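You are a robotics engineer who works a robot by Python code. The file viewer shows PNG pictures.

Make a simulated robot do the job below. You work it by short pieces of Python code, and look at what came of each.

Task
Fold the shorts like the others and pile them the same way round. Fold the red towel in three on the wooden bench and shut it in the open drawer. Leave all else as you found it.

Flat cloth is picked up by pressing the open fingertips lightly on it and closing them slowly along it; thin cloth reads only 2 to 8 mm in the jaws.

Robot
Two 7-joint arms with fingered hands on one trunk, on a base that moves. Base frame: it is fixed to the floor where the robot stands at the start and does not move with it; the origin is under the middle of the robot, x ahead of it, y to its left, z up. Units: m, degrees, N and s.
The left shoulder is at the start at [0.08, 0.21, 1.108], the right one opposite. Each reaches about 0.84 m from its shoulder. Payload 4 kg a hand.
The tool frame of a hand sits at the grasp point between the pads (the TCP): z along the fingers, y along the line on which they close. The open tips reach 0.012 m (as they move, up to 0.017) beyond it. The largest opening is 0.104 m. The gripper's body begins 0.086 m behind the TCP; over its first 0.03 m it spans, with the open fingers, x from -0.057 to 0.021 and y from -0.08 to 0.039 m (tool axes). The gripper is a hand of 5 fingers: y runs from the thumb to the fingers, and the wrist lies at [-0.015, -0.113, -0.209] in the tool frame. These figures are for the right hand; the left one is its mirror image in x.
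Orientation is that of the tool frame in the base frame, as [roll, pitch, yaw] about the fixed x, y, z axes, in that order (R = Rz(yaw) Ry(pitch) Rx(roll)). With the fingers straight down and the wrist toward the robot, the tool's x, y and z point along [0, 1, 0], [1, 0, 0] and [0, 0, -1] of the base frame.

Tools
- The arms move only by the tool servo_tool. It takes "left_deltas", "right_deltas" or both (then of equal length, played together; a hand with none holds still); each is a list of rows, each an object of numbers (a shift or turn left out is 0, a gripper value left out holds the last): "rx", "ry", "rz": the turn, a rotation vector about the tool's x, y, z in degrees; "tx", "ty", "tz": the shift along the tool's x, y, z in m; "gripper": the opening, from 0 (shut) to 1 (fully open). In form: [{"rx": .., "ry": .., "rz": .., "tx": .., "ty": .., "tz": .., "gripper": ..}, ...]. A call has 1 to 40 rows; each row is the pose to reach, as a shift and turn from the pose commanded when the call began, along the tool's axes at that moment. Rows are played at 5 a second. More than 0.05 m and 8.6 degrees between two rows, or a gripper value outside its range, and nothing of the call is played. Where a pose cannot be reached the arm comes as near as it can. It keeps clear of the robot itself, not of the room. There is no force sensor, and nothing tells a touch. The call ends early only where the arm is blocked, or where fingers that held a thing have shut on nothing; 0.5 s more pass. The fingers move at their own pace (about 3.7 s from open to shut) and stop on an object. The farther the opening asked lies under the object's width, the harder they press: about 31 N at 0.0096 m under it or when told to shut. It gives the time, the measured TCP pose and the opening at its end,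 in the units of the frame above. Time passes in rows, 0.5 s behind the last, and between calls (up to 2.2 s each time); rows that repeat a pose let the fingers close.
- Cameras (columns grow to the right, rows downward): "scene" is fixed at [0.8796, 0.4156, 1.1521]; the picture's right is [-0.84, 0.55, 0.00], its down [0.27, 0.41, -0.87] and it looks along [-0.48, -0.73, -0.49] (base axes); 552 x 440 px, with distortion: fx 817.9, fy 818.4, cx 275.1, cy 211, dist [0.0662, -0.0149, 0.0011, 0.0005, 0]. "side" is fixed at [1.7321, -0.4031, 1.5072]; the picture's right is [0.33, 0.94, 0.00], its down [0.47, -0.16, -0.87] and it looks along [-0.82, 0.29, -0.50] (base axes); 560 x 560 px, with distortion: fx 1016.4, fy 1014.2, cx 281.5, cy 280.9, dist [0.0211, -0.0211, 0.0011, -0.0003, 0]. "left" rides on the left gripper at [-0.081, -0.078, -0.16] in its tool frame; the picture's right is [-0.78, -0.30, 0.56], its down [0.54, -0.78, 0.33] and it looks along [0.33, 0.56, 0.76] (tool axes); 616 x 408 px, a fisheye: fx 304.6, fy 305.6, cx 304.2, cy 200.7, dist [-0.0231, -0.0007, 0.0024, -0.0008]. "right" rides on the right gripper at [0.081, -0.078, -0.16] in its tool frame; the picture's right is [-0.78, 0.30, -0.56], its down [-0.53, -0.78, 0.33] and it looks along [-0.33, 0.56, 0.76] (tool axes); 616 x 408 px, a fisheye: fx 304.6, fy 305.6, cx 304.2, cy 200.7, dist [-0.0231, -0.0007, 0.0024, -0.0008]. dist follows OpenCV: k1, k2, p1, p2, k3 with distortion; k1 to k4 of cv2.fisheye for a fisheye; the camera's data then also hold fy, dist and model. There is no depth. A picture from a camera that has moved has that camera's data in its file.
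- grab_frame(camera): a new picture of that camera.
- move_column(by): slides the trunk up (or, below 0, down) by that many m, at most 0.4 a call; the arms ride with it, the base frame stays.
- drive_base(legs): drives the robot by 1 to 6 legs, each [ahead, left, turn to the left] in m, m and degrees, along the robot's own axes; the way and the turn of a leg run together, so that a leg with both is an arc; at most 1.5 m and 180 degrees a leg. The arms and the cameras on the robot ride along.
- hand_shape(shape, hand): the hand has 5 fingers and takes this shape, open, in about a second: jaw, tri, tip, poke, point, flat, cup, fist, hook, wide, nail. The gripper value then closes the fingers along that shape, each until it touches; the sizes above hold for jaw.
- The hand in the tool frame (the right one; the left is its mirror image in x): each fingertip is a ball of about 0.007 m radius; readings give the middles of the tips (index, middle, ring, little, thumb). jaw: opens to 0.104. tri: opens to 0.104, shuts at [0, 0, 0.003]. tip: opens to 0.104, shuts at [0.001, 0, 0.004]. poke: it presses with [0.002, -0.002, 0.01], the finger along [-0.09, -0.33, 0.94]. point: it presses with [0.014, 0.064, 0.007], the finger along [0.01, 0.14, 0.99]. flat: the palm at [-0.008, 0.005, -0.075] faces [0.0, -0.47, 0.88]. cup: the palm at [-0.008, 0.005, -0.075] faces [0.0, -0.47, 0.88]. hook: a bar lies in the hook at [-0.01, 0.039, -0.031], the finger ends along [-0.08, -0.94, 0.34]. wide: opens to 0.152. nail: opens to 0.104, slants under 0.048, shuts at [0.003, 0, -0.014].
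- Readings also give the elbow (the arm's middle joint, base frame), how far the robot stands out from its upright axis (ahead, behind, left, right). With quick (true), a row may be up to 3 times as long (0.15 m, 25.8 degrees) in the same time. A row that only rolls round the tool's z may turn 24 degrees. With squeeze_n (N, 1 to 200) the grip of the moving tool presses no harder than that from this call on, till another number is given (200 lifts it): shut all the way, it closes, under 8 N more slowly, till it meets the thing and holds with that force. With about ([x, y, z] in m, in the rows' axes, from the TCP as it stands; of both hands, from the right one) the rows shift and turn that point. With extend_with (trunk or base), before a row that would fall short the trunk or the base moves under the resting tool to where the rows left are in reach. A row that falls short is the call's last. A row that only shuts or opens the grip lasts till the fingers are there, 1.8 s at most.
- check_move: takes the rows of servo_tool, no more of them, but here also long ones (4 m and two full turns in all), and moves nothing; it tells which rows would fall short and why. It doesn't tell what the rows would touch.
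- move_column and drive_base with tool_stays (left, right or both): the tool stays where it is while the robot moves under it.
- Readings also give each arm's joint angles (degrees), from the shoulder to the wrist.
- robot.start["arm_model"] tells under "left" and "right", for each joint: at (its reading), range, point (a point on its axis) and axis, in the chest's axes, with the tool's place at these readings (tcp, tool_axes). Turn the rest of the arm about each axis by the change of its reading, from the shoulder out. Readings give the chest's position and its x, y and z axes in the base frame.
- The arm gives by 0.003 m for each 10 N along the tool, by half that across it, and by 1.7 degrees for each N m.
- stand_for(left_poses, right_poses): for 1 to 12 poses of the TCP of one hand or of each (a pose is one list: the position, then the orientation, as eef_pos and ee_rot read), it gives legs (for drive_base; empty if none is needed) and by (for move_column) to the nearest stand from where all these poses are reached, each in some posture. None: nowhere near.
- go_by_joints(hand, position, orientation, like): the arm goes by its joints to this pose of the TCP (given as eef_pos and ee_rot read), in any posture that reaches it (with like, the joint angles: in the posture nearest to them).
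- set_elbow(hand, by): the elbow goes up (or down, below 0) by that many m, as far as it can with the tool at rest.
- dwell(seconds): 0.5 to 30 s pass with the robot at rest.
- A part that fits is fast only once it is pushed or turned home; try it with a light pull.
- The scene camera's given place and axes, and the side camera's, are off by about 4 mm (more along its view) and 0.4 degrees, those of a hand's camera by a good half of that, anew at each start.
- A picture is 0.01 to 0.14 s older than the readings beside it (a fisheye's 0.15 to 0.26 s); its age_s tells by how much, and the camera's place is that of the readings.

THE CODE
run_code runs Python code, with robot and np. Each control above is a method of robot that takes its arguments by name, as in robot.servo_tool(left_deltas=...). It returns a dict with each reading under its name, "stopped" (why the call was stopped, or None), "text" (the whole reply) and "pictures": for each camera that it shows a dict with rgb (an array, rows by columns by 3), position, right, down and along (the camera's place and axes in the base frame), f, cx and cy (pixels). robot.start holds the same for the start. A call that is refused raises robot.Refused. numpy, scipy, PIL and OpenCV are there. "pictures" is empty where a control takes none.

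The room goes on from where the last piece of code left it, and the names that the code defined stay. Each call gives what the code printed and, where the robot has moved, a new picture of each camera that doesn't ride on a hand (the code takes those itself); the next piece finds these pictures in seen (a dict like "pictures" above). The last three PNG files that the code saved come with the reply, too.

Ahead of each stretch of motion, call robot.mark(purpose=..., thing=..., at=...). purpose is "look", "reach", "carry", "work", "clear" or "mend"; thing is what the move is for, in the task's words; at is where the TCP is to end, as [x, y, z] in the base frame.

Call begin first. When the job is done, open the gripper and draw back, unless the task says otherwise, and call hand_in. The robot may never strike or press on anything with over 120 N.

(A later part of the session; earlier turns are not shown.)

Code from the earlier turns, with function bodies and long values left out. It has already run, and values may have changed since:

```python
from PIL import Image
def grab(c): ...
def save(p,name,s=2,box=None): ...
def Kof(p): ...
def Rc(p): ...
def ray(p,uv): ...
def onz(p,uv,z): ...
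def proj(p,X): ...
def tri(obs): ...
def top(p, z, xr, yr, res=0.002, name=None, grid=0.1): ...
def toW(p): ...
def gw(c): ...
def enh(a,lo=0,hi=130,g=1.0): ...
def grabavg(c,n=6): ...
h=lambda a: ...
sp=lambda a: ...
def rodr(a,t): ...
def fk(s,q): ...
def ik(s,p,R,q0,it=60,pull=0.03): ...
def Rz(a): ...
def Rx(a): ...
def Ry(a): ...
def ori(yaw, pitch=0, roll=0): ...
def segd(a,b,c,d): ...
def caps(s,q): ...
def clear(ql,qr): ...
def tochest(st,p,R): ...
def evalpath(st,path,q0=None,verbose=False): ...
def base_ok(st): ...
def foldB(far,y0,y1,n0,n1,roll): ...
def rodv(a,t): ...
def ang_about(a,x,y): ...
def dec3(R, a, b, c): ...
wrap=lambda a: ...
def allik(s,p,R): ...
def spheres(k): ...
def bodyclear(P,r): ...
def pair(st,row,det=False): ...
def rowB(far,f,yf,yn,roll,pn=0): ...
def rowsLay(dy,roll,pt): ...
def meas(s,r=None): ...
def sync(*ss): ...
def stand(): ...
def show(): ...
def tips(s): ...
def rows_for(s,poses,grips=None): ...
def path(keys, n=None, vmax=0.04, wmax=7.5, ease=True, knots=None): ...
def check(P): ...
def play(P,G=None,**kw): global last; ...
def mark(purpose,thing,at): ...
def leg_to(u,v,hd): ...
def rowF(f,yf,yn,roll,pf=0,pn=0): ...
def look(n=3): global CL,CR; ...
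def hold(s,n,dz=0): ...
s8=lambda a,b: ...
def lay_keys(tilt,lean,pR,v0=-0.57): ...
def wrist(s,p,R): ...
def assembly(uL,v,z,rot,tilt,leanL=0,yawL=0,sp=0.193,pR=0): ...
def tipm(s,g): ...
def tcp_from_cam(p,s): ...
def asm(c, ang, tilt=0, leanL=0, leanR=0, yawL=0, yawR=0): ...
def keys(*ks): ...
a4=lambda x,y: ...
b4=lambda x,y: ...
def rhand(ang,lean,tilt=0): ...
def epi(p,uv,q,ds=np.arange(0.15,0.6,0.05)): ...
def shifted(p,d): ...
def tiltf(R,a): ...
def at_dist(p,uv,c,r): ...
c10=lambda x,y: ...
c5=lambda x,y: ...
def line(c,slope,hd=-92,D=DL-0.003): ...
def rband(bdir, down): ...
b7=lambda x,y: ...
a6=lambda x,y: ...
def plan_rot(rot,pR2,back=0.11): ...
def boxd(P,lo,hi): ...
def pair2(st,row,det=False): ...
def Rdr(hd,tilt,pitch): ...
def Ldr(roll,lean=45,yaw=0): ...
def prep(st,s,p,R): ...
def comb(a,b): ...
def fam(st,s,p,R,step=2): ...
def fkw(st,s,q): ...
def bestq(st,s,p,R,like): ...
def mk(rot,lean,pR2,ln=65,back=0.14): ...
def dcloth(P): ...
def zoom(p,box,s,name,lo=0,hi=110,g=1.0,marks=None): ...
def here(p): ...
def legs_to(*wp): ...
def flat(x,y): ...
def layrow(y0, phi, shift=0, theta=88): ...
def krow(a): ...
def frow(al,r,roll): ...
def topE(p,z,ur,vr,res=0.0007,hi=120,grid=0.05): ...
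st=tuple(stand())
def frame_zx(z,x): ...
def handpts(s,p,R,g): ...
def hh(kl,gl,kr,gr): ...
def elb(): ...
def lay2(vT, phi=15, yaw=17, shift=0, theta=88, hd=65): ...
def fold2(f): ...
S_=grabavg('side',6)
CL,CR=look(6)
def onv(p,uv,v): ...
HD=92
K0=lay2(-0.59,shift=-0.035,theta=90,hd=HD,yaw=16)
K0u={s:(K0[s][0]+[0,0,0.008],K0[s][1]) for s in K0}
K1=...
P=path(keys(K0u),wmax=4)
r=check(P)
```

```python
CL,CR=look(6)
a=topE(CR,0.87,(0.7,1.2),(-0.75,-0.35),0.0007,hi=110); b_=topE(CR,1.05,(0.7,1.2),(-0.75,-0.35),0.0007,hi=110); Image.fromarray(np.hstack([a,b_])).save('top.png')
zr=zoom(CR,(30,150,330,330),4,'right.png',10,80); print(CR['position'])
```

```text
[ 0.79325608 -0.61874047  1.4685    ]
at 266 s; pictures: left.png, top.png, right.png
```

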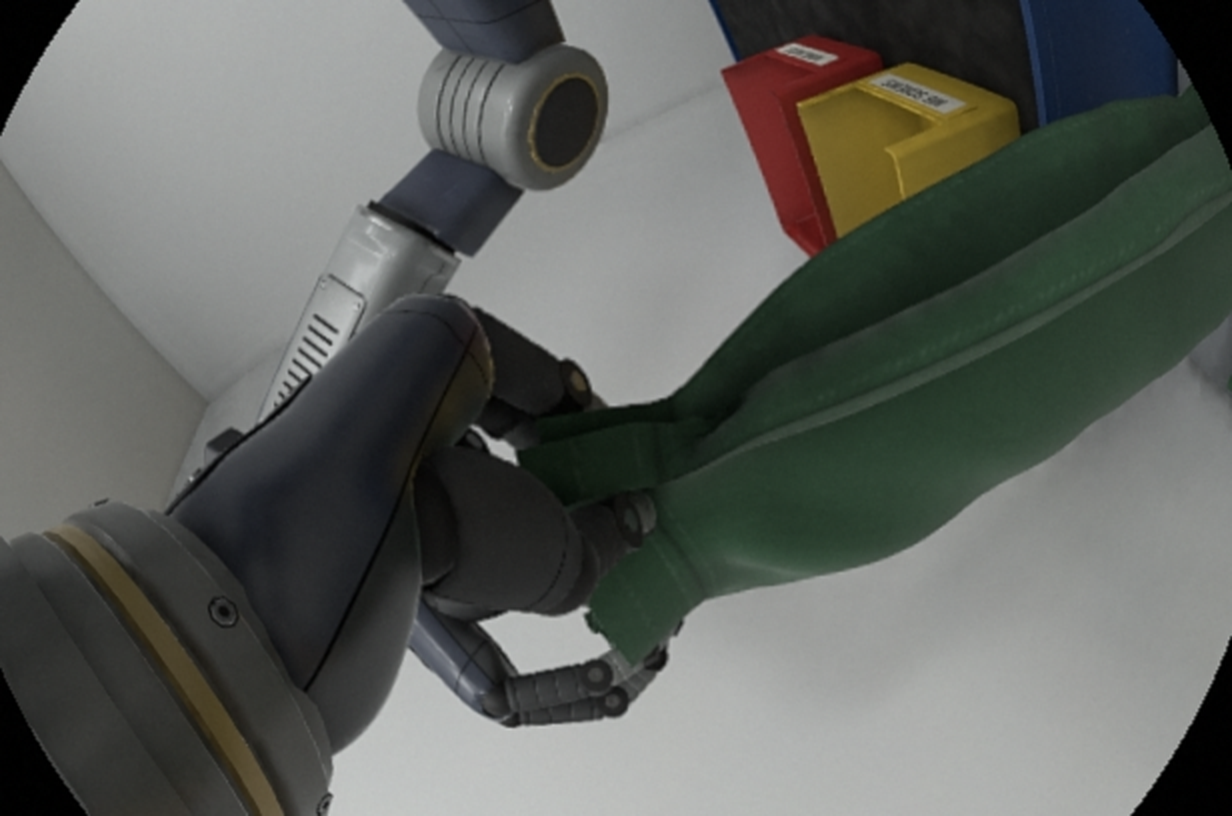

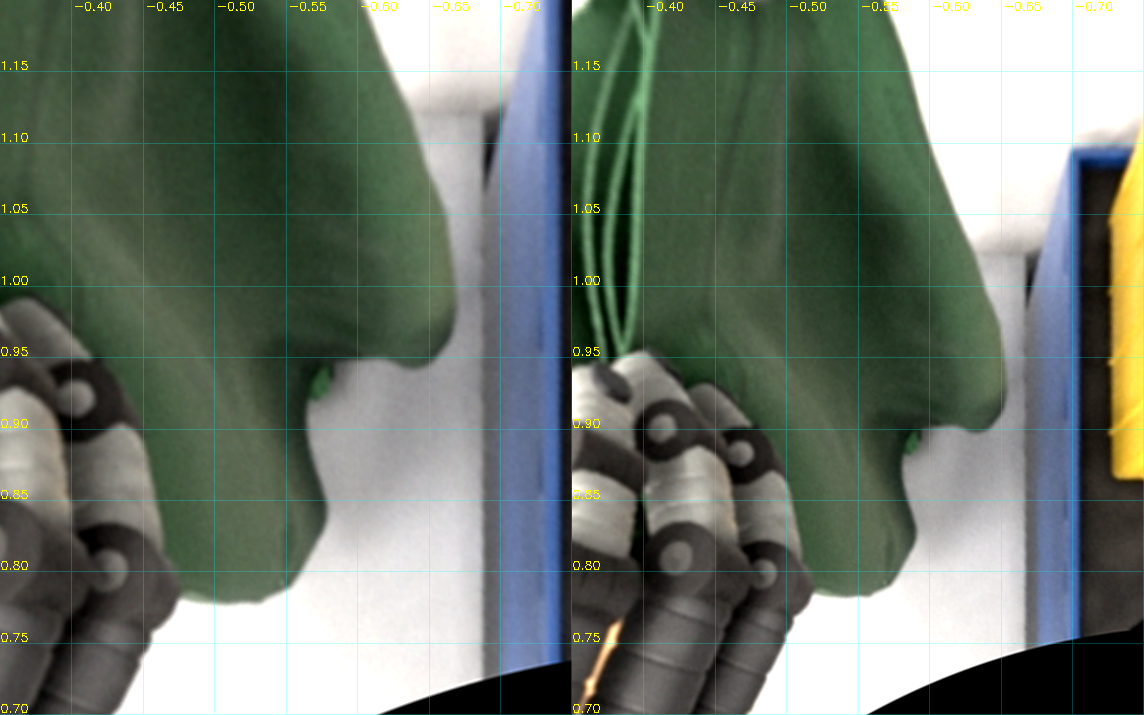

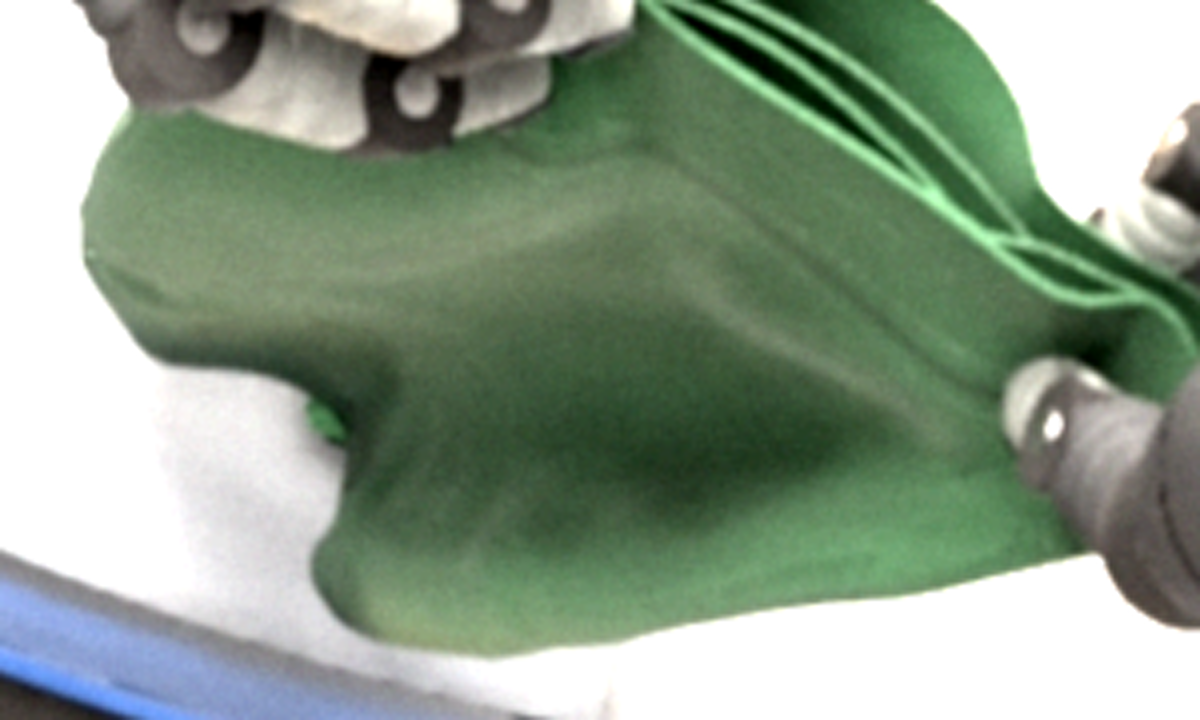

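```python
mark('carry','shorts',K1[-1]['right'][0])
P=path(keys(*K1[:4]),vmax=0.018,wmax=3); r=check(P)
if 'every row' in r['text']:
    play(P); show(); elb(); look(4)
    a=topE(CR,0.845,(0.72,1.18),(-0.68,-0.25),0.0006,hi=110); Image.fromarray(a).save('top.png')
```

```text
every row is in reach
left fingertips at the last pose, as now bent (base frame): [[0.891, 0.351, 1.1], [0.893, 0.355, 1.119], [0.89, 0.361, 1.136], [0.883, 0.356, 1.154], [0.883, 0.363, 1.106]]
right fingertips at the last pose, as now bent (base frame): [[0.967, 0.422, 1.132], [0.981, 0.423, 1.139], [0.997, 0.426, 1.145], [1.004, 0.432, 1.161], [0.973, 0.408, 1.137]]
t 271.2 stopped None stand [ 0.325 -0.517 25.09   1.252]
left [ 0.904  -0.3041  1.1095] err [-0.5  0.2 -0.9] rot [ 0.1 -0.1 -0. ] w 0.0023 q [25.8, 59.5, -61.4, 71.5, 115.8, -51.2, -146.0]
right [ 1.0044 -0.3295  1.1366] err [ 0.9  0.8 -1.1] rot [-0.2 -0.   0.1] w 0.0076 q [18.9, 84.3, -56.0, 56.9, 62.0, -73.8, -24.6]
{'left': array([ 0.454, -0.087,  1.092]), 'right': array([ 0.784, -0.659,  1.212])}
at 272 s; pictures: scene, side, left.png, right.png, top.png
```

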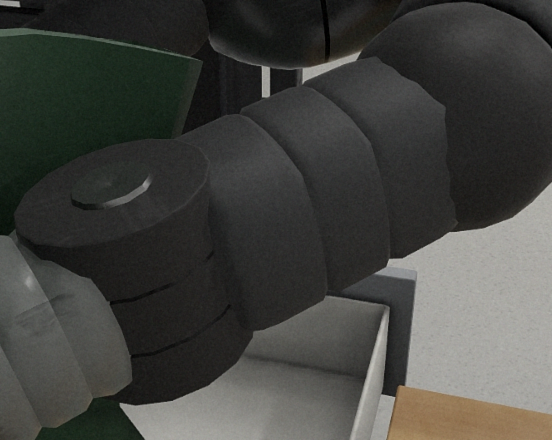

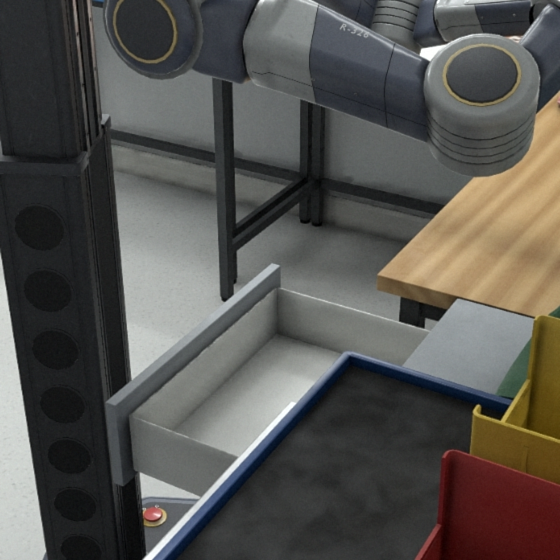

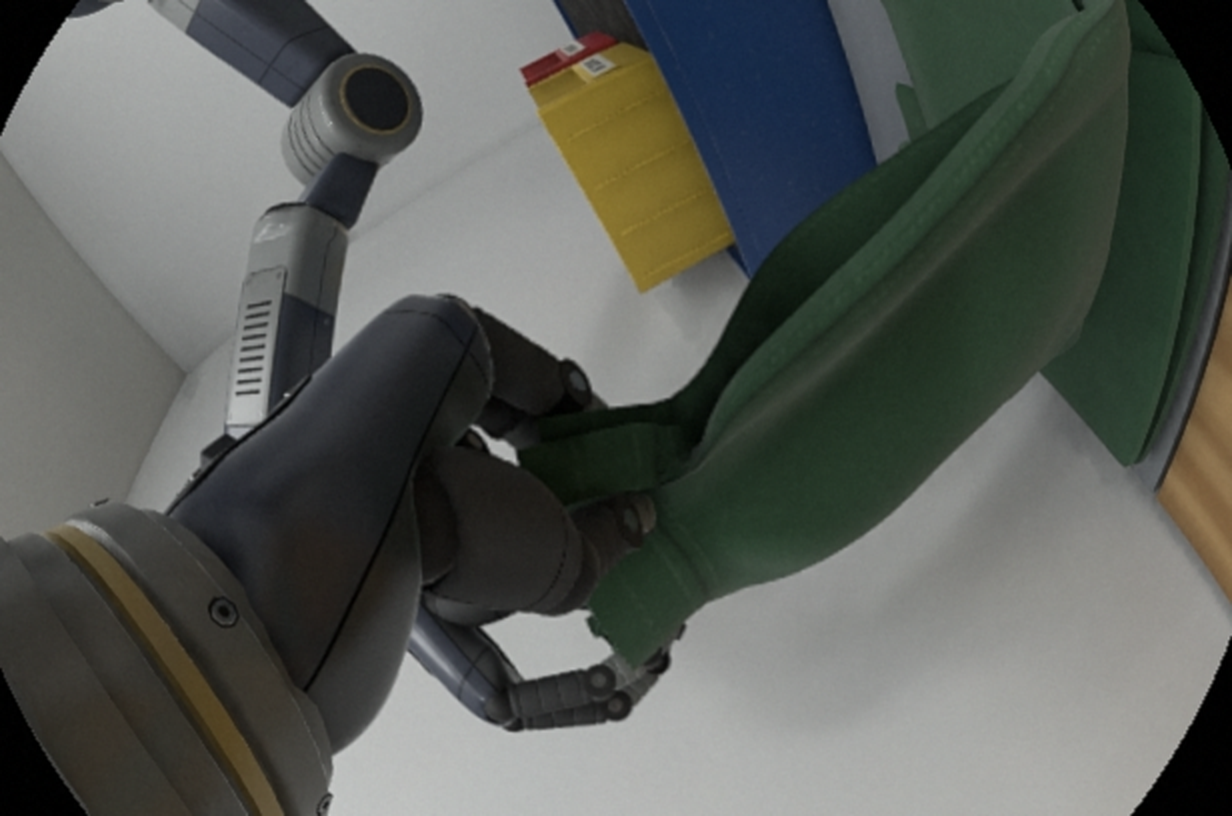

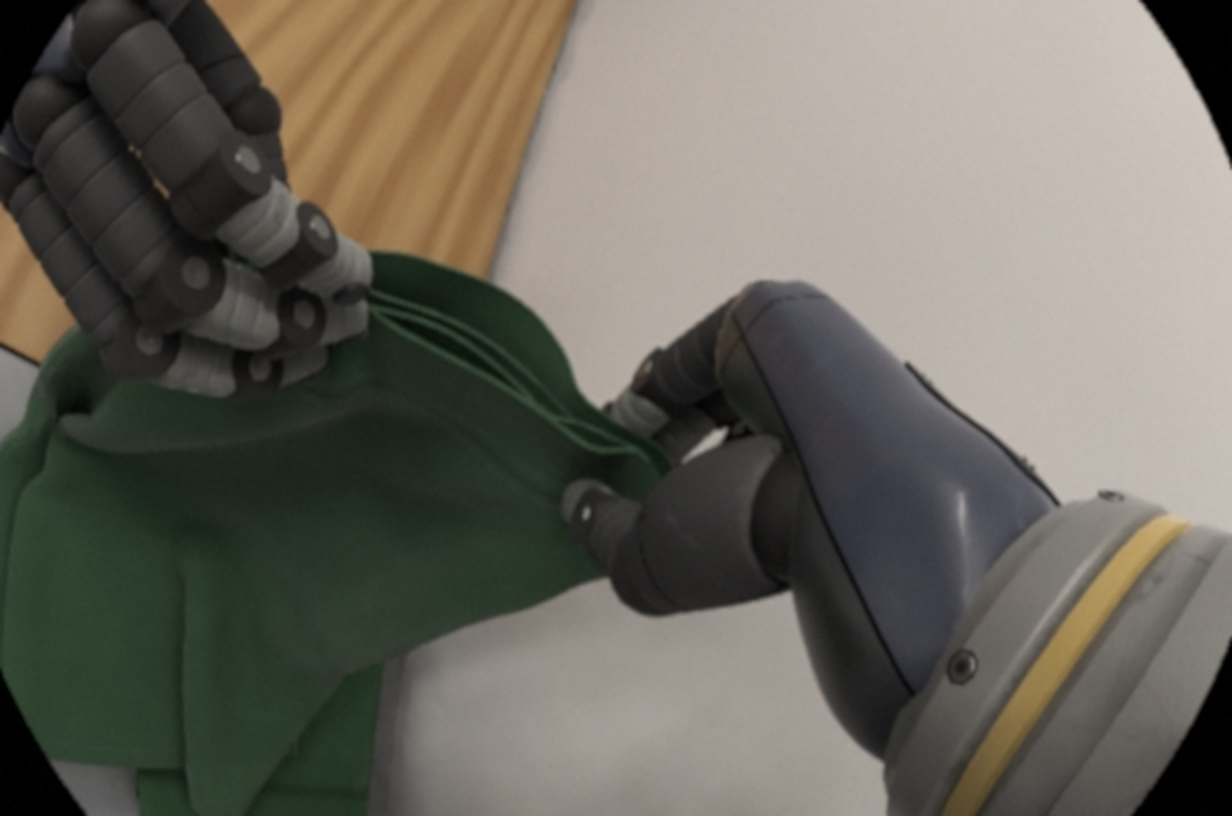

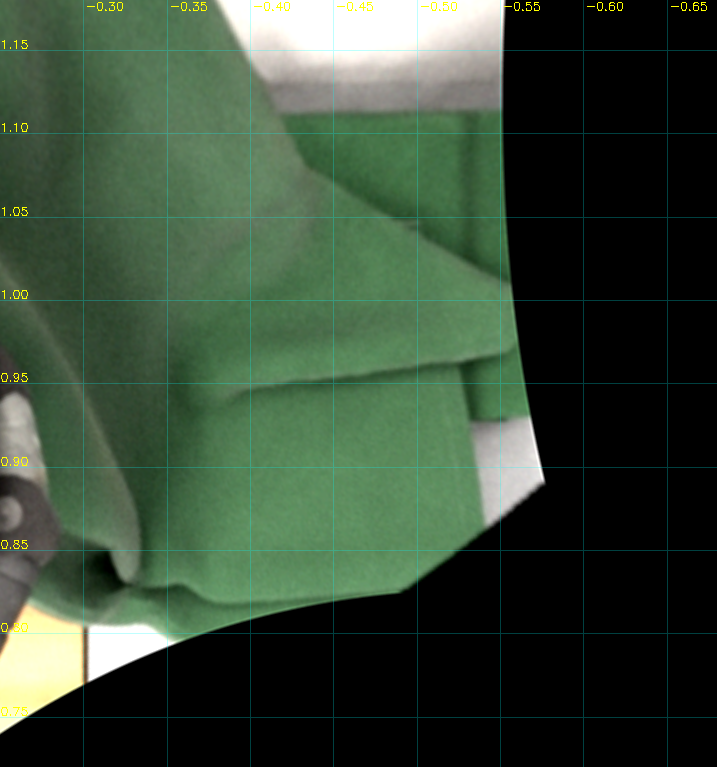

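```python
def addk(k,dl,dr): return {'left':(k['left'][0]+dl,k['left'][1]),'right':(k['right'][0]+dr,k['right'][1])}
kA=addk(lay2(-0.345,shift=0.02,theta=85,hd=HD-10,yaw=12),[0.018,0,0],[0.018,0,0])
print(kA['left'][0],kA['right'][0],pair2(st,kA,True))
P=path(keys(kA),vmax=0.015,wmax=3); r=check(P)
def topR(): 
    a=topE(CR,0.845,(0.72,1.18),(-0.68,-0.2),0.0006,hi=110); Image.fromarray(a).save('top.png')
if 'every row' in r['text']:
    play(P); show(); elb(); look(4); topR()
```

```text
[ 0.93499982 -0.26090157  1.06708826] [ 1.03564767 -0.27985041  1.09441868] (np.float64(0.068), np.float64(0.068), np.float64(0.508), np.float64(0.552), array([  -7.,   48.,    7.,   57.,   70.,  -78., -155.]), array([ -2.,  75., -15.,  39.,  24., -71., -38.]))
every row is in reach
left fingertips at the last pose, as now bent (base frame): [[0.886, 0.405, 1.057], [0.888, 0.409, 1.076], [0.885, 0.414, 1.092], [0.878, 0.409, 1.11], [0.877, 0.416, 1.063]]
right fingertips at the last pose, as now bent (base frame): [[0.959, 0.482, 1.09], [0.974, 0.482, 1.096], [0.989, 0.483, 1.102], [0.997, 0.488, 1.118], [0.964, 0.467, 1.094]]
t 273.4 stopped None stand [ 0.325 -0.517 25.09   1.252]
left [ 0.9348 -0.2615  1.0654] err [-0.2 -0.6 -1.7] rot [-0.2  0.3  0. ] w 0.0023 q [22.8, 57.7, -58.2, 59.2, 118.3, -52.8, -155.8]
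right [ 1.036  -0.2793  1.0934] err [ 0.4  0.5 -1. ] rot [0.  0.  0.2] w 0.0076 q [9.7, 82.8, -56.4, 41.7, 58.3, -62.8, -25.6]
{'left': array([ 0.462, -0.099,  1.083]), 'right': array([ 0.775, -0.612,  1.203])}
at 274 s; pictures: scene, side, left.png, right.png, top.png
```

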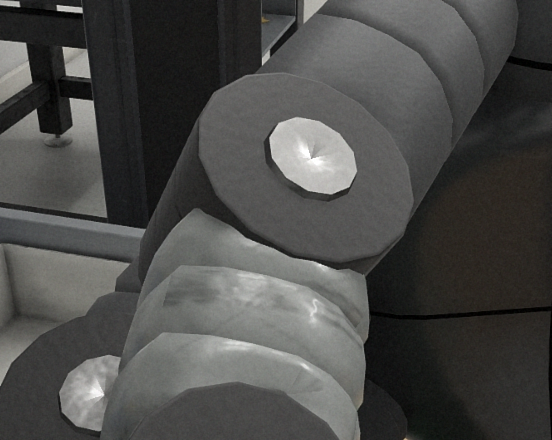

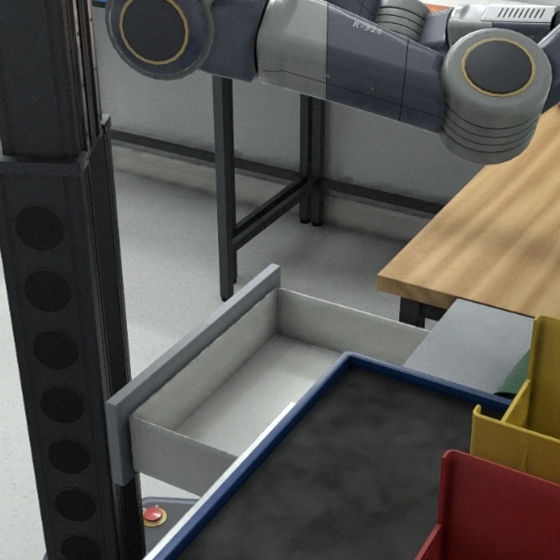

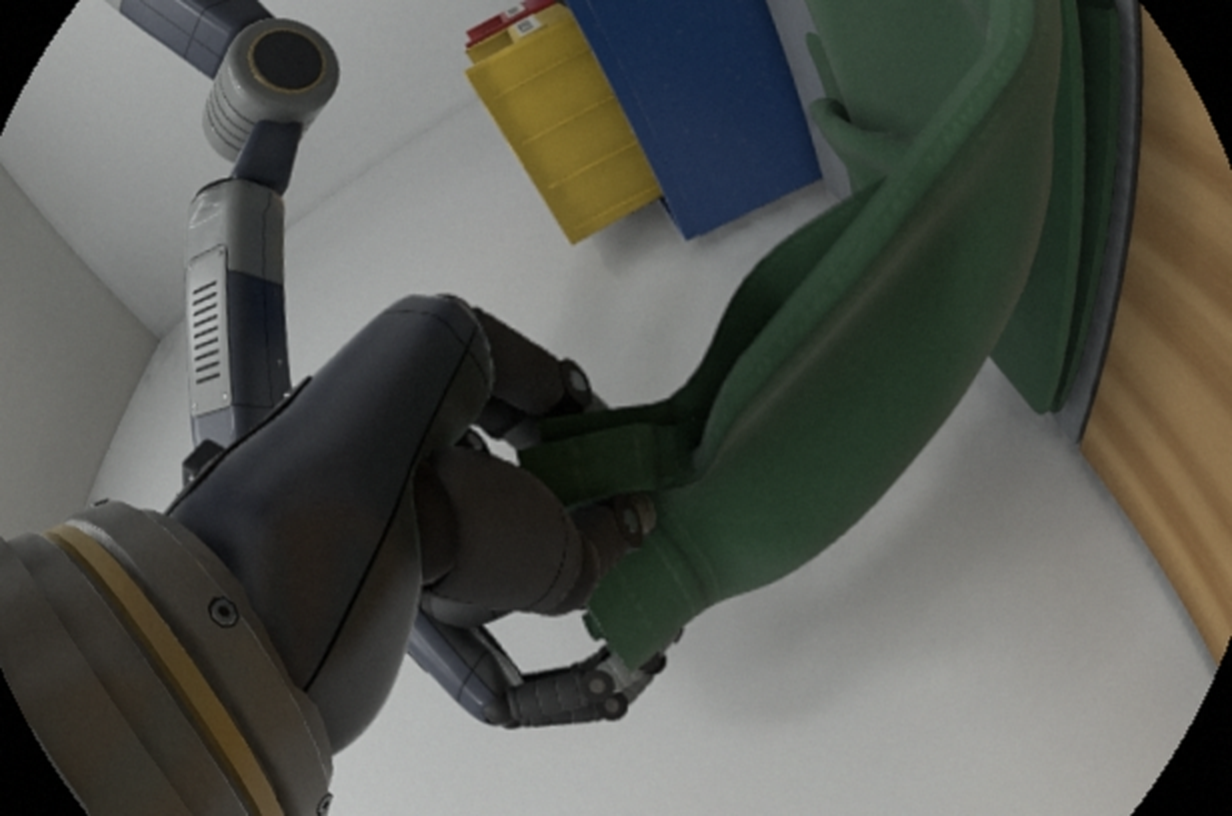

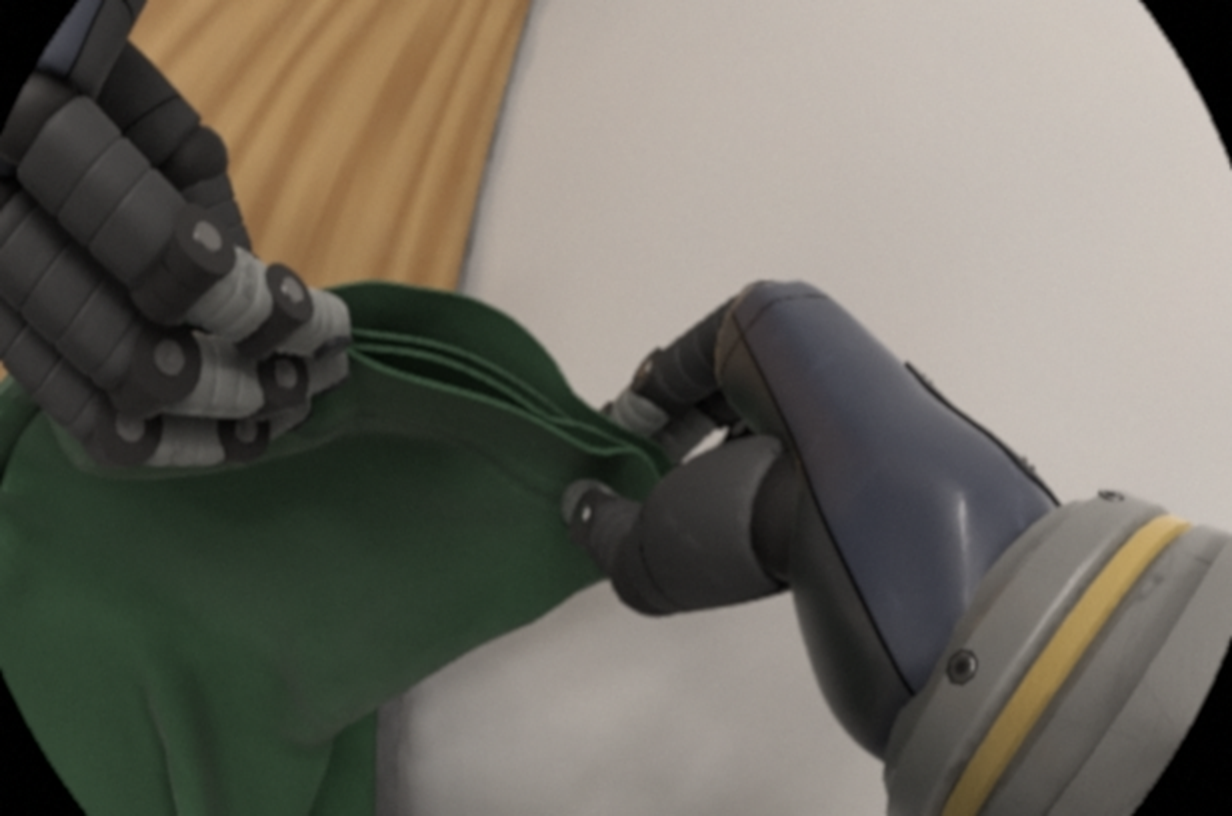

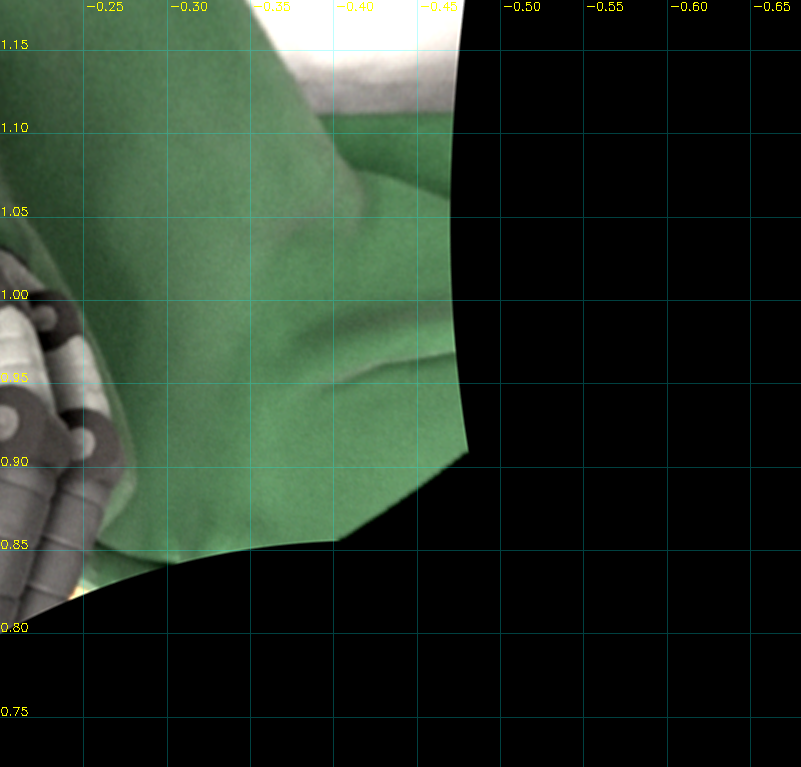

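```python
kB={'left':(np.array([0.962,-0.252,1.058]),Ldr(-5,80,-2)),'right':(np.array([1.064,-0.245,1.095]),Rx(8)@Ry(-24)@ori(68))}
print(np.linalg.norm(kB['left'][0]-kB['right'][0]),pair2(st,kB,True),hh(kB['left'],0,kB['right'],0))
P=path(keys(kB),vmax=0.012,wmax=3); r=check(P)
if 'every row' in r['text']:
    play(P); show(); elb(); look(4); topR()
```

```text
0.10872902096496599 (np.float64(0.067), np.float64(0.067), np.float64(0.51), np.float64(0.554), array([  -3.,   44.,   -4.,   56.,   81.,  -60., -155.]), array([   9.,  101., -124.,   38.,  -50.,   23.,  151.])) (0.048, 18, 27)
every row is in reach
left fingertips at the last pose, as now bent (base frame): [[0.903, 0.431, 1.049], [0.902, 0.436, 1.068], [0.897, 0.441, 1.084], [0.889, 0.435, 1.101], [0.892, 0.44, 1.054]]
right fingertips at the last pose, as now bent (base frame): [[0.958, 0.527, 1.094], [0.973, 0.526, 1.099], [0.989, 0.525, 1.104], [0.998, 0.526, 1.121], [0.963, 0.512, 1.095]]
t 275.9 stopped None stand [ 0.325 -0.517 25.09   1.252]
left [ 0.962  -0.2521  1.0563] err [ 0.  -0.1 -1.7] rot [ 0.1 -0.1 -0.1] w 0.0023 q [20.1, 53.2, -55.7, 58.4, 119.5, -41.1, -158.5]
right [ 1.0652 -0.2444  1.0936] err [ 1.2  0.6 -1.4] rot [-0.1  0.1 -0.1] w 0.0073 q [9.3, 78.9, -55.6, 40.6, 57.3, -45.9, -24.3]
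{'left': array([ 0.461, -0.117,  1.064]), 'right': array([ 0.771, -0.611,  1.184])}
at 276 s; pictures: scene, side, left.png, right.png, top.png
```

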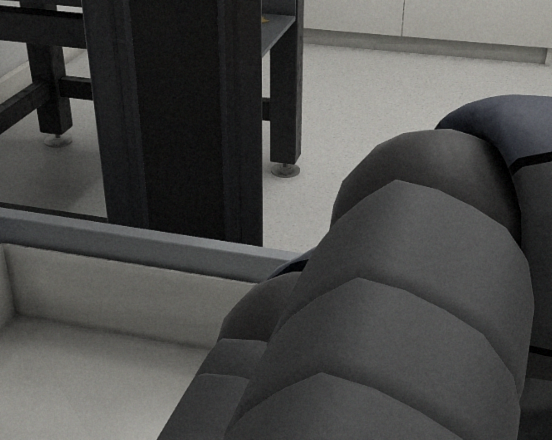

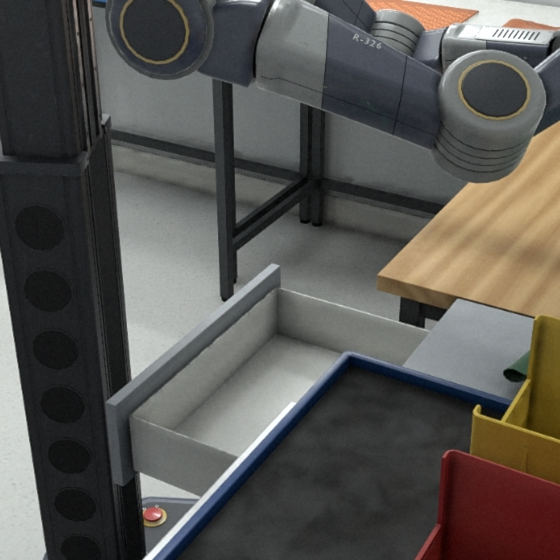

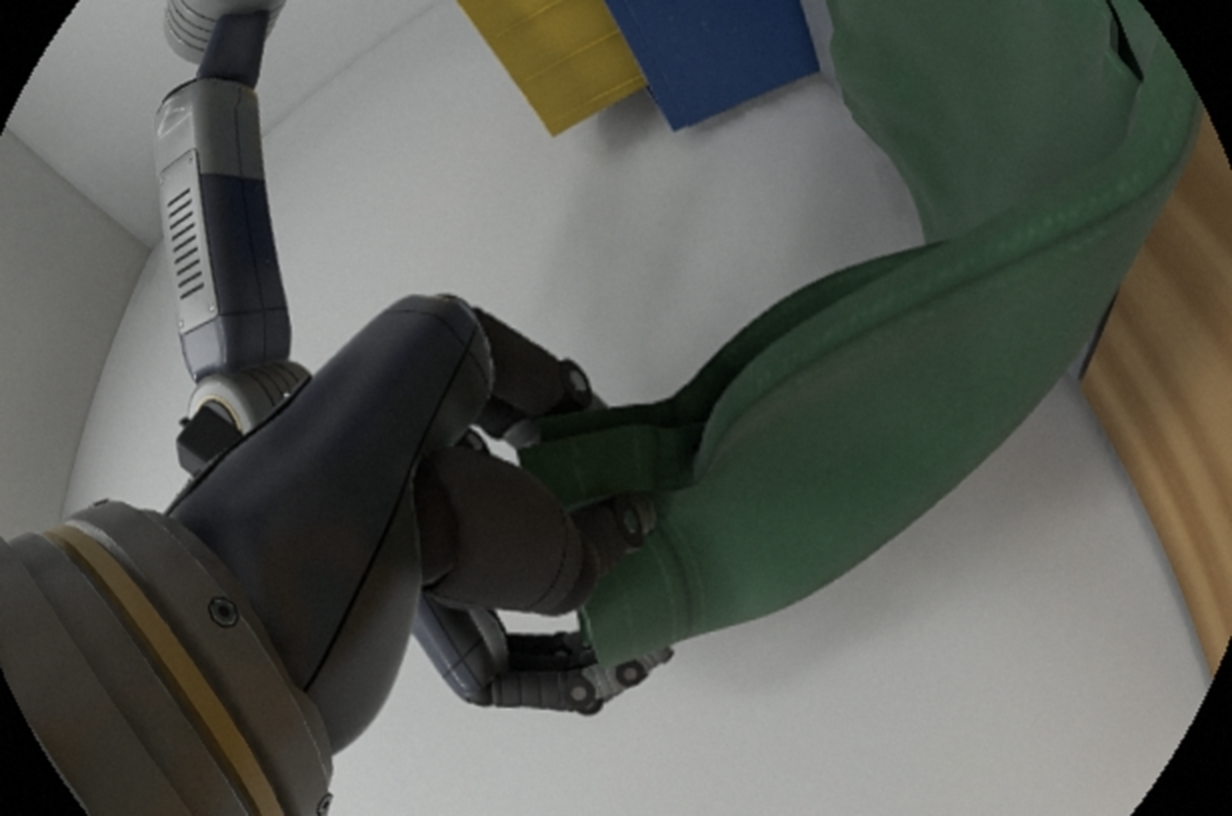

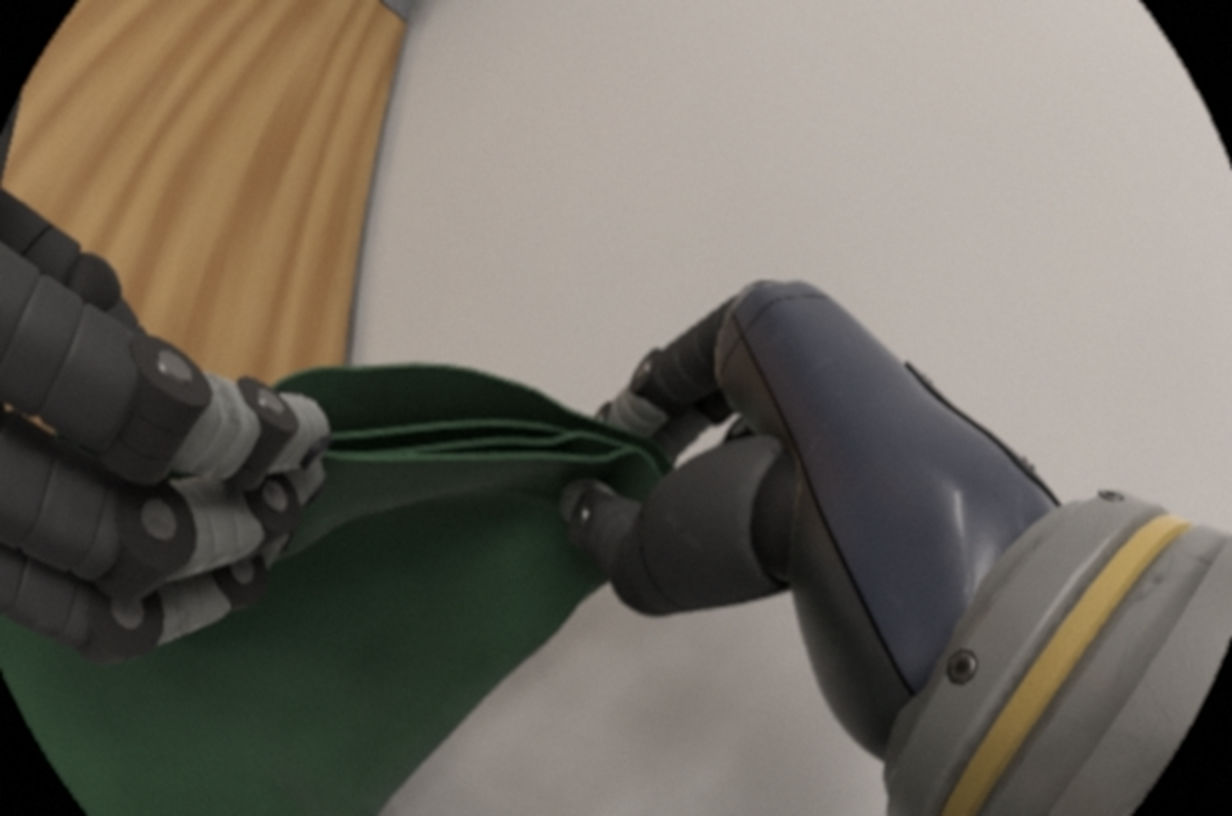

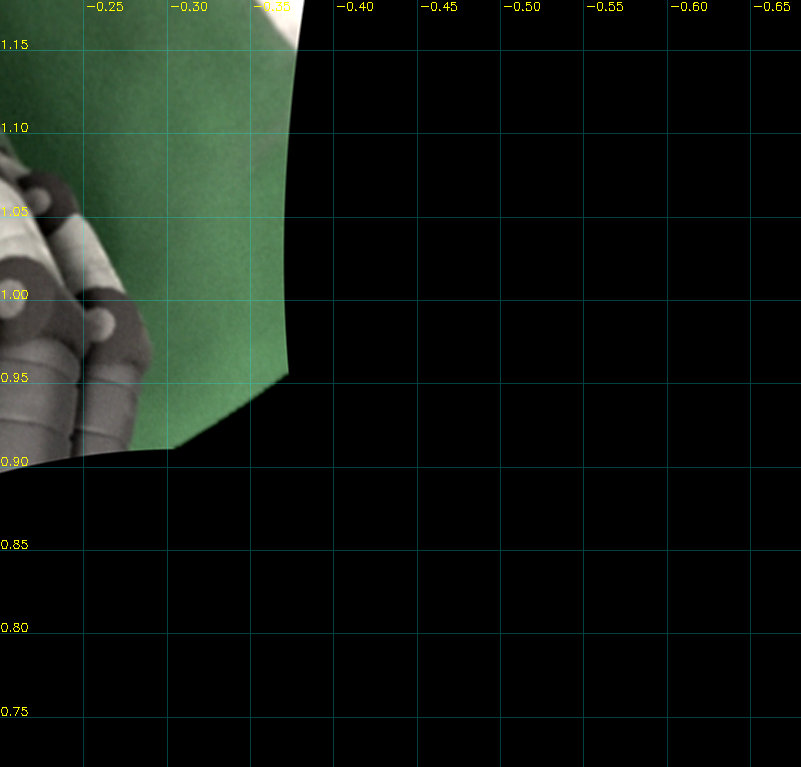

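```python
S_=grabavg('side',6); CL,CR=look(8)
zs=zoom(S_,(470,320,560,410),9,'side.png',0,150)
zl=zoom(CL,(400,0,616,150),5,'left.png',20,110)
a=topE(CL,0.85,(0.72,1.25),(-0.68,-0.2),0.0006,hi=110); Image.fromarray(a).save('top.png')
for z_ in (0.805,0.83): print(onz(S_,(503,372),z_).round(3),onz(S_,(530,350),z_).round(3))
```

```text
[[ 0.774 -0.431  0.805]] [[ 0.787 -0.369  0.805]]
[[ 0.783 -0.467  0.83 ]] [[ 0.796 -0.407  0.83 ]]
at 276 s; pictures: side.png, left.png, top.png
```

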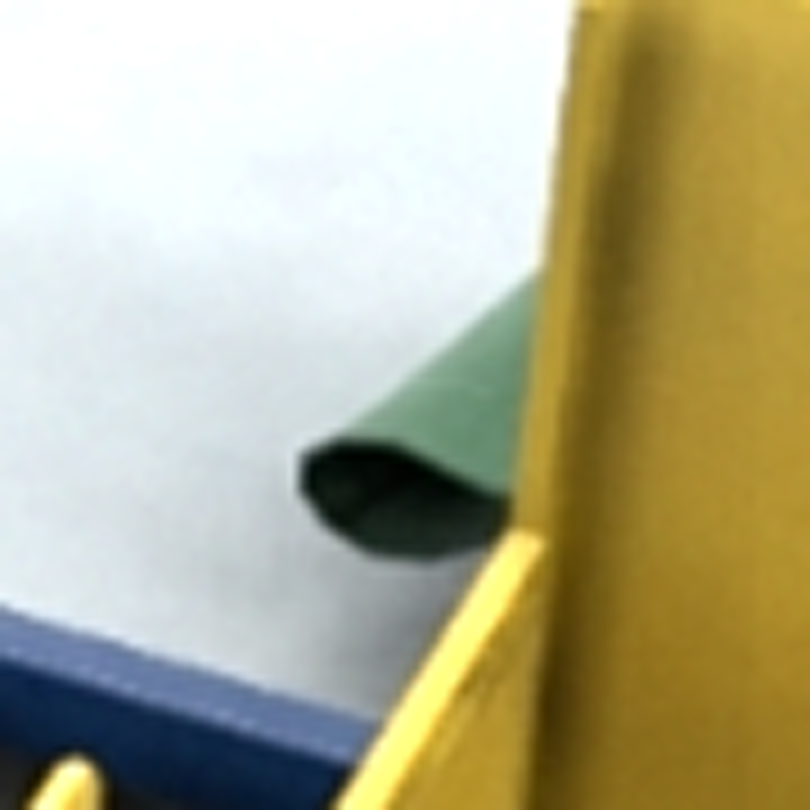

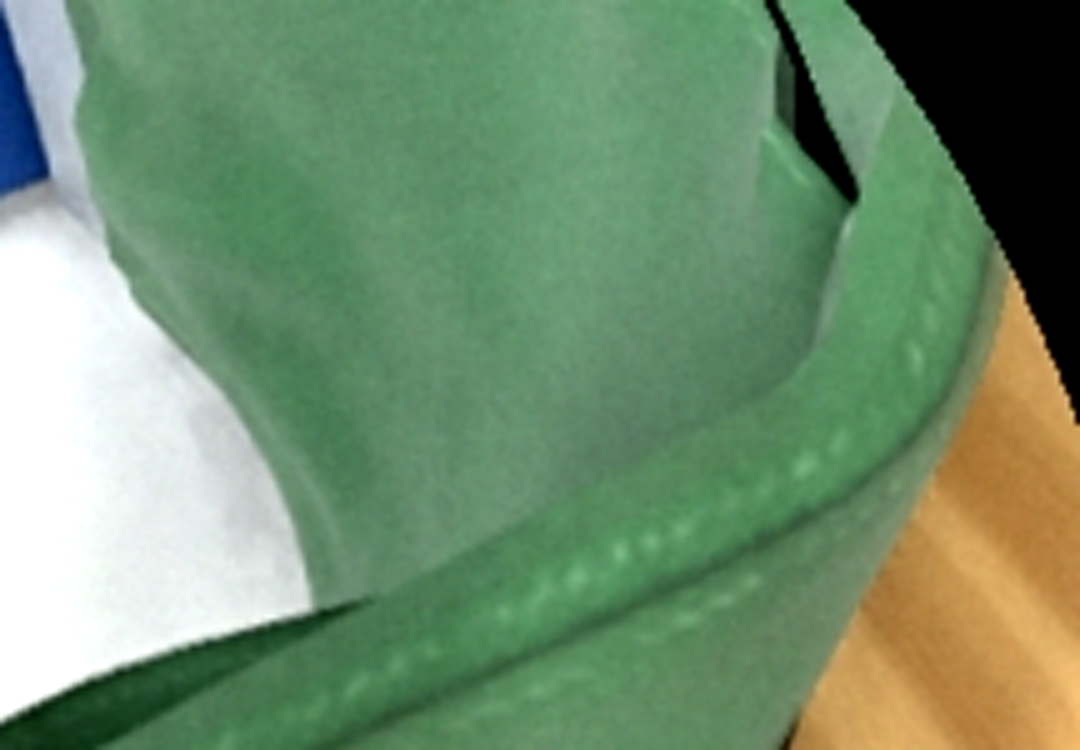

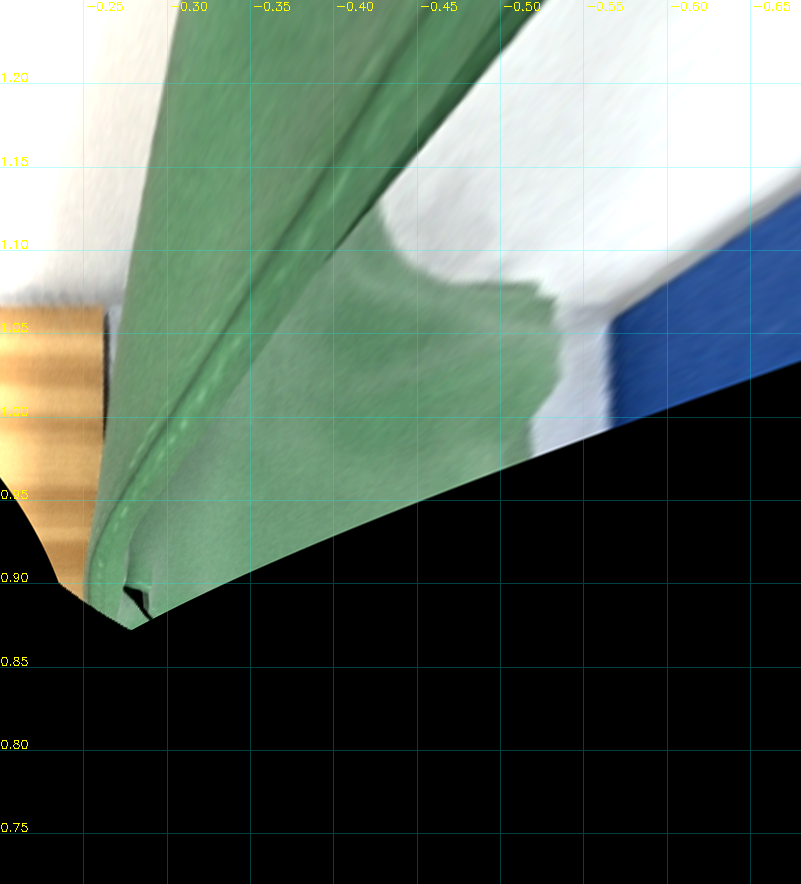

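```python
s3=(st[0],st[1],st[2],st[3]-0.06)
for hd in (45,60,75):
    for ti in (0,15,30):
        for ln in (15,25):
            k={'left':(np.array([0.977,-0.542,0.872]),Ldr(38,68,0)),'right':(np.array([1.083,-0.542,0.876]),Rx(ti)@Ry(-ln)@ori(hd))}
            a,ra=handpts('right',*k['right'],0.3)
            print(hd,ti,ln,pair2(s3,k,True)[:4],hh(k['left'],0.3,k['right'],0.3)[0],'wall',round(1.155-(a[:,0]+ra).max(),3),'blue',round(float(np.minimum(boxd(a,(0.70,-1.3,0),(1.2,-0.713,0.972)),boxd(a,(0.85,-1.3,0),(1.2,-0.72,1.11))).__sub__(ra).min()),3),'z',round((a[:,2]-ra).min(),3))
a,ra=handpts('left',*k['left'],0.3); print((a[:,2]-ra).round(3))
```

```text
45 0 15 (np.float64(0.019), np.float64(0.019), np.float64(0.558), np.float64(0.498)) 0.033 wall 0.011 blue 0.042 z 0.861
45 0 25 (np.float64(-0.015), np.float64(-0.015), np.float64(0.558), np.float64(0.476)) 0.003 wall 0.019 blue 0.042 z 0.858
45 15 15 (np.float64(-0.005), np.float64(0.015), np.float64(0.558), np.float64(0.505)) 0.026 wall 0.011 blue -0.002 z 0.857
45 15 25 (np.float64(-0.02), np.float64(-0.02), np.float64(0.558), np.float64(0.485)) 0.007 wall 0.019 blue 0.004 z 0.854
45 30 15 (np.float64(-0.041), np.float64(0.017), np.float64(0.558), np.float64(0.521)) 0.022 wall 0.011 blue -0.037 z 0.853
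45 30 25 (np.float64(-0.036), np.float64(-0.017), np.float64(0.558), np.float64(0.501)) 0.001 wall 0.019 blue -0.032 z 0.851
60 0 15 (np.float64(0.022), np.float64(0.022), np.float64(0.558), np.float64(0.519)) 0.04 wall 0.012 blue 0.028 z 0.862
60 0 25 (np.float64(-0.012), np.float64(-0.012), np.float64(0.558), np.float64(0.494)) 0.013 wall 0.017 blue 0.028 z 0.86
60 15 15 (np.float64(-0.022), np.float64(0.023), np.float64(0.558), np.float64(0.528)) 0.035 wall 0.012 blue -0.018 z 0.857
60 15 25 (np.float64(-0.016), np.float64(-0.009), np.float64(0.558), np.float64(0.504)) 0.008 wall 0.017 blue -0.013 z 0.855
60 30 15 (np.float64(-0.048), np.float64(0.029), np.float64(0.558), np.float64(0.546)) 0.03 wall 0.012 blue -0.045 z 0.853
60 30 25 (np.float64(-0.048), np.float64(-0.001), np.float64(0.558), np.float64(0.523)) 0.0 wall 0.017 blue -0.045 z 0.851
75 0 15 (np.float64(0.016), np.float64(0.038), np.float64(0.558), np.float64(0.544)) 0.05 wall 0.015 blue 0.02 z 0.864
75 0 25 (np.float64(0.008), np.float64(0.008), np.float64(0.558), np.float64(0.515)) 0.027 wall 0.018 blue 0.02 z 0.863
75 15 15 (np.float64(-0.031), np.float64(0.042), np.float64(0.558), np.float64(0.554)) 0.045 wall 0.015 blue -0.027 z 0.858
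75 15 25 (np.float64(-0.027), np.float64(0.015), np.float64(0.558), np.float64(0.526)) 0.017 wall 0.018 blue -0.024 z 0.857
75 30 15 (np.float64(-0.048), np.float64(0.05), np.float64(0.558), np.float64(0.572)) 0.04 wall 0.015 blue -0.045 z 0.853
75 30 25 (np.float64(-0.048), np.float64(0.025), np.float64(0.558), np.float64(0.545)) 0.01 wall 0.018 blue -0.045 z 0.852
[0.843 0.84  0.847 0.86  0.889 0.857 0.853 0.861 0.874 0.899 0.869 0.866 0.873 0.886 0.908 0.881 0.878 0.886 0.899 0.917 0.878 0.891 0.903 0.9   0.92  0.947 0.969 0.89  0.937]
at 276 s; pictures: none, as the robot has not moved
```

```python
def Rf(hd,ti,ln): return Rx(ti)@Ry(-ln)@ori(hd)
KF=[{'left':(np.array([0.969,-0.335,1.055]),Ldr(4,78,0)),'right':(np.array([1.072,-0.33,1.085]),Rf(68,8,20))},
    {'left':(np.array([0.972,-0.432,1.022]),Ldr(16,74,0)),'right':(np.array([1.077,-0.43,1.042]),Rf(66,8,16))},
    {'left':(np.array([0.972,-0.495,0.972]),Ldr(26,70,0)),'right':(np.array([1.078,-0.493,0.983]),Rf(62,4,14))},
    {'left':(np.array([0.972,-0.522,0.935]),Ldr(33,68,0)),'right':(np.array([1.078,-0.52,0.939]),Rf(60,0,13))}]
for k in KF: print(pair2(st,k,True),hh(k['left'],0,k['right'],0))
P=path(keys(*KF),vmax=0.02,wmax=4); r=check(P)
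if 'every row' in r['text']:
    mark('work','shorts',(1.078,-0.535,0.876))
    play(P); show(); elb(); look(4); topR()
```

```text
(np.float64(0.064), np.float64(0.064), np.float64(0.485), np.float64(0.532), array([ 16.,  62., -74.,  65., -70.,  21.,  40.]), array([  21.,  105., -127.,   48.,  -30.,   24.,  133.])) (0.049, 15, 22)
(np.float64(0.055), np.float64(0.055), np.float64(0.49), np.float64(0.517), array([  -0.,   60.,  -70.,   63., -122.,   25.,   82.]), array([ 19.,  60., -13.,  54.,  43., -70., -51.])) (0.046, 15, 22)
(np.float64(0.037), np.float64(0.037), np.float64(0.518), np.float64(0.516), array([ -13.,   69.,  -87.,   54., -138.,   24.,  113.]), array([  38.,   99., -132.,   54.,  -10.,   24.,  109.])) (0.041, 15, 22)
(np.float64(0.028), np.float64(0.028), np.float64(0.542), np.float64(0.521), array([ -23.,   73.,  -99.,   44., -137.,   24.,  122.]), array([  39.,   95., -134.,   52.,  -16.,   22.,  111.])) (0.038, 15, 22)
every row is in reach
left fingertips at the last pose, as now bent (base frame): [[1.081, 0.239, 0.92], [1.091, 0.237, 0.936], [1.096, 0.235, 0.953], [1.099, 0.223, 0.969], [1.075, 0.243, 0.932]]
right fingertips at the last pose, as now bent (base frame): [[1.15, 0.328, 0.934], [1.164, 0.326, 0.939], [1.181, 0.325, 0.944], [1.192, 0.328, 0.959], [1.153, 0.314, 0.939]]
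t 281.4 stopped None stand [ 0.325 -0.517 25.09   1.252]
left [ 0.9723 -0.5228  0.934 ] err [ 0.3 -0.8 -1. ] rot [0.  0.  0.1] w 0.002 q [-22.1, 65.5, -81.6, 46.1, 33.9, -29.6, -67.5]
right [ 1.0789 -0.5196  0.9386] err [ 0.9  0.4 -0.4] rot [-0.1 -0.  -0.2] w 0.0073 q [42.2, 59.4, -55.2, 54.7, 64.2, -55.0, -43.6]
{'left': array([ 0.579, -0.261,  1.125]), 'right': array([ 0.723, -0.765,  1.089])}
at 283 s; pictures: scene, side, left.png, right.png, top.png
```

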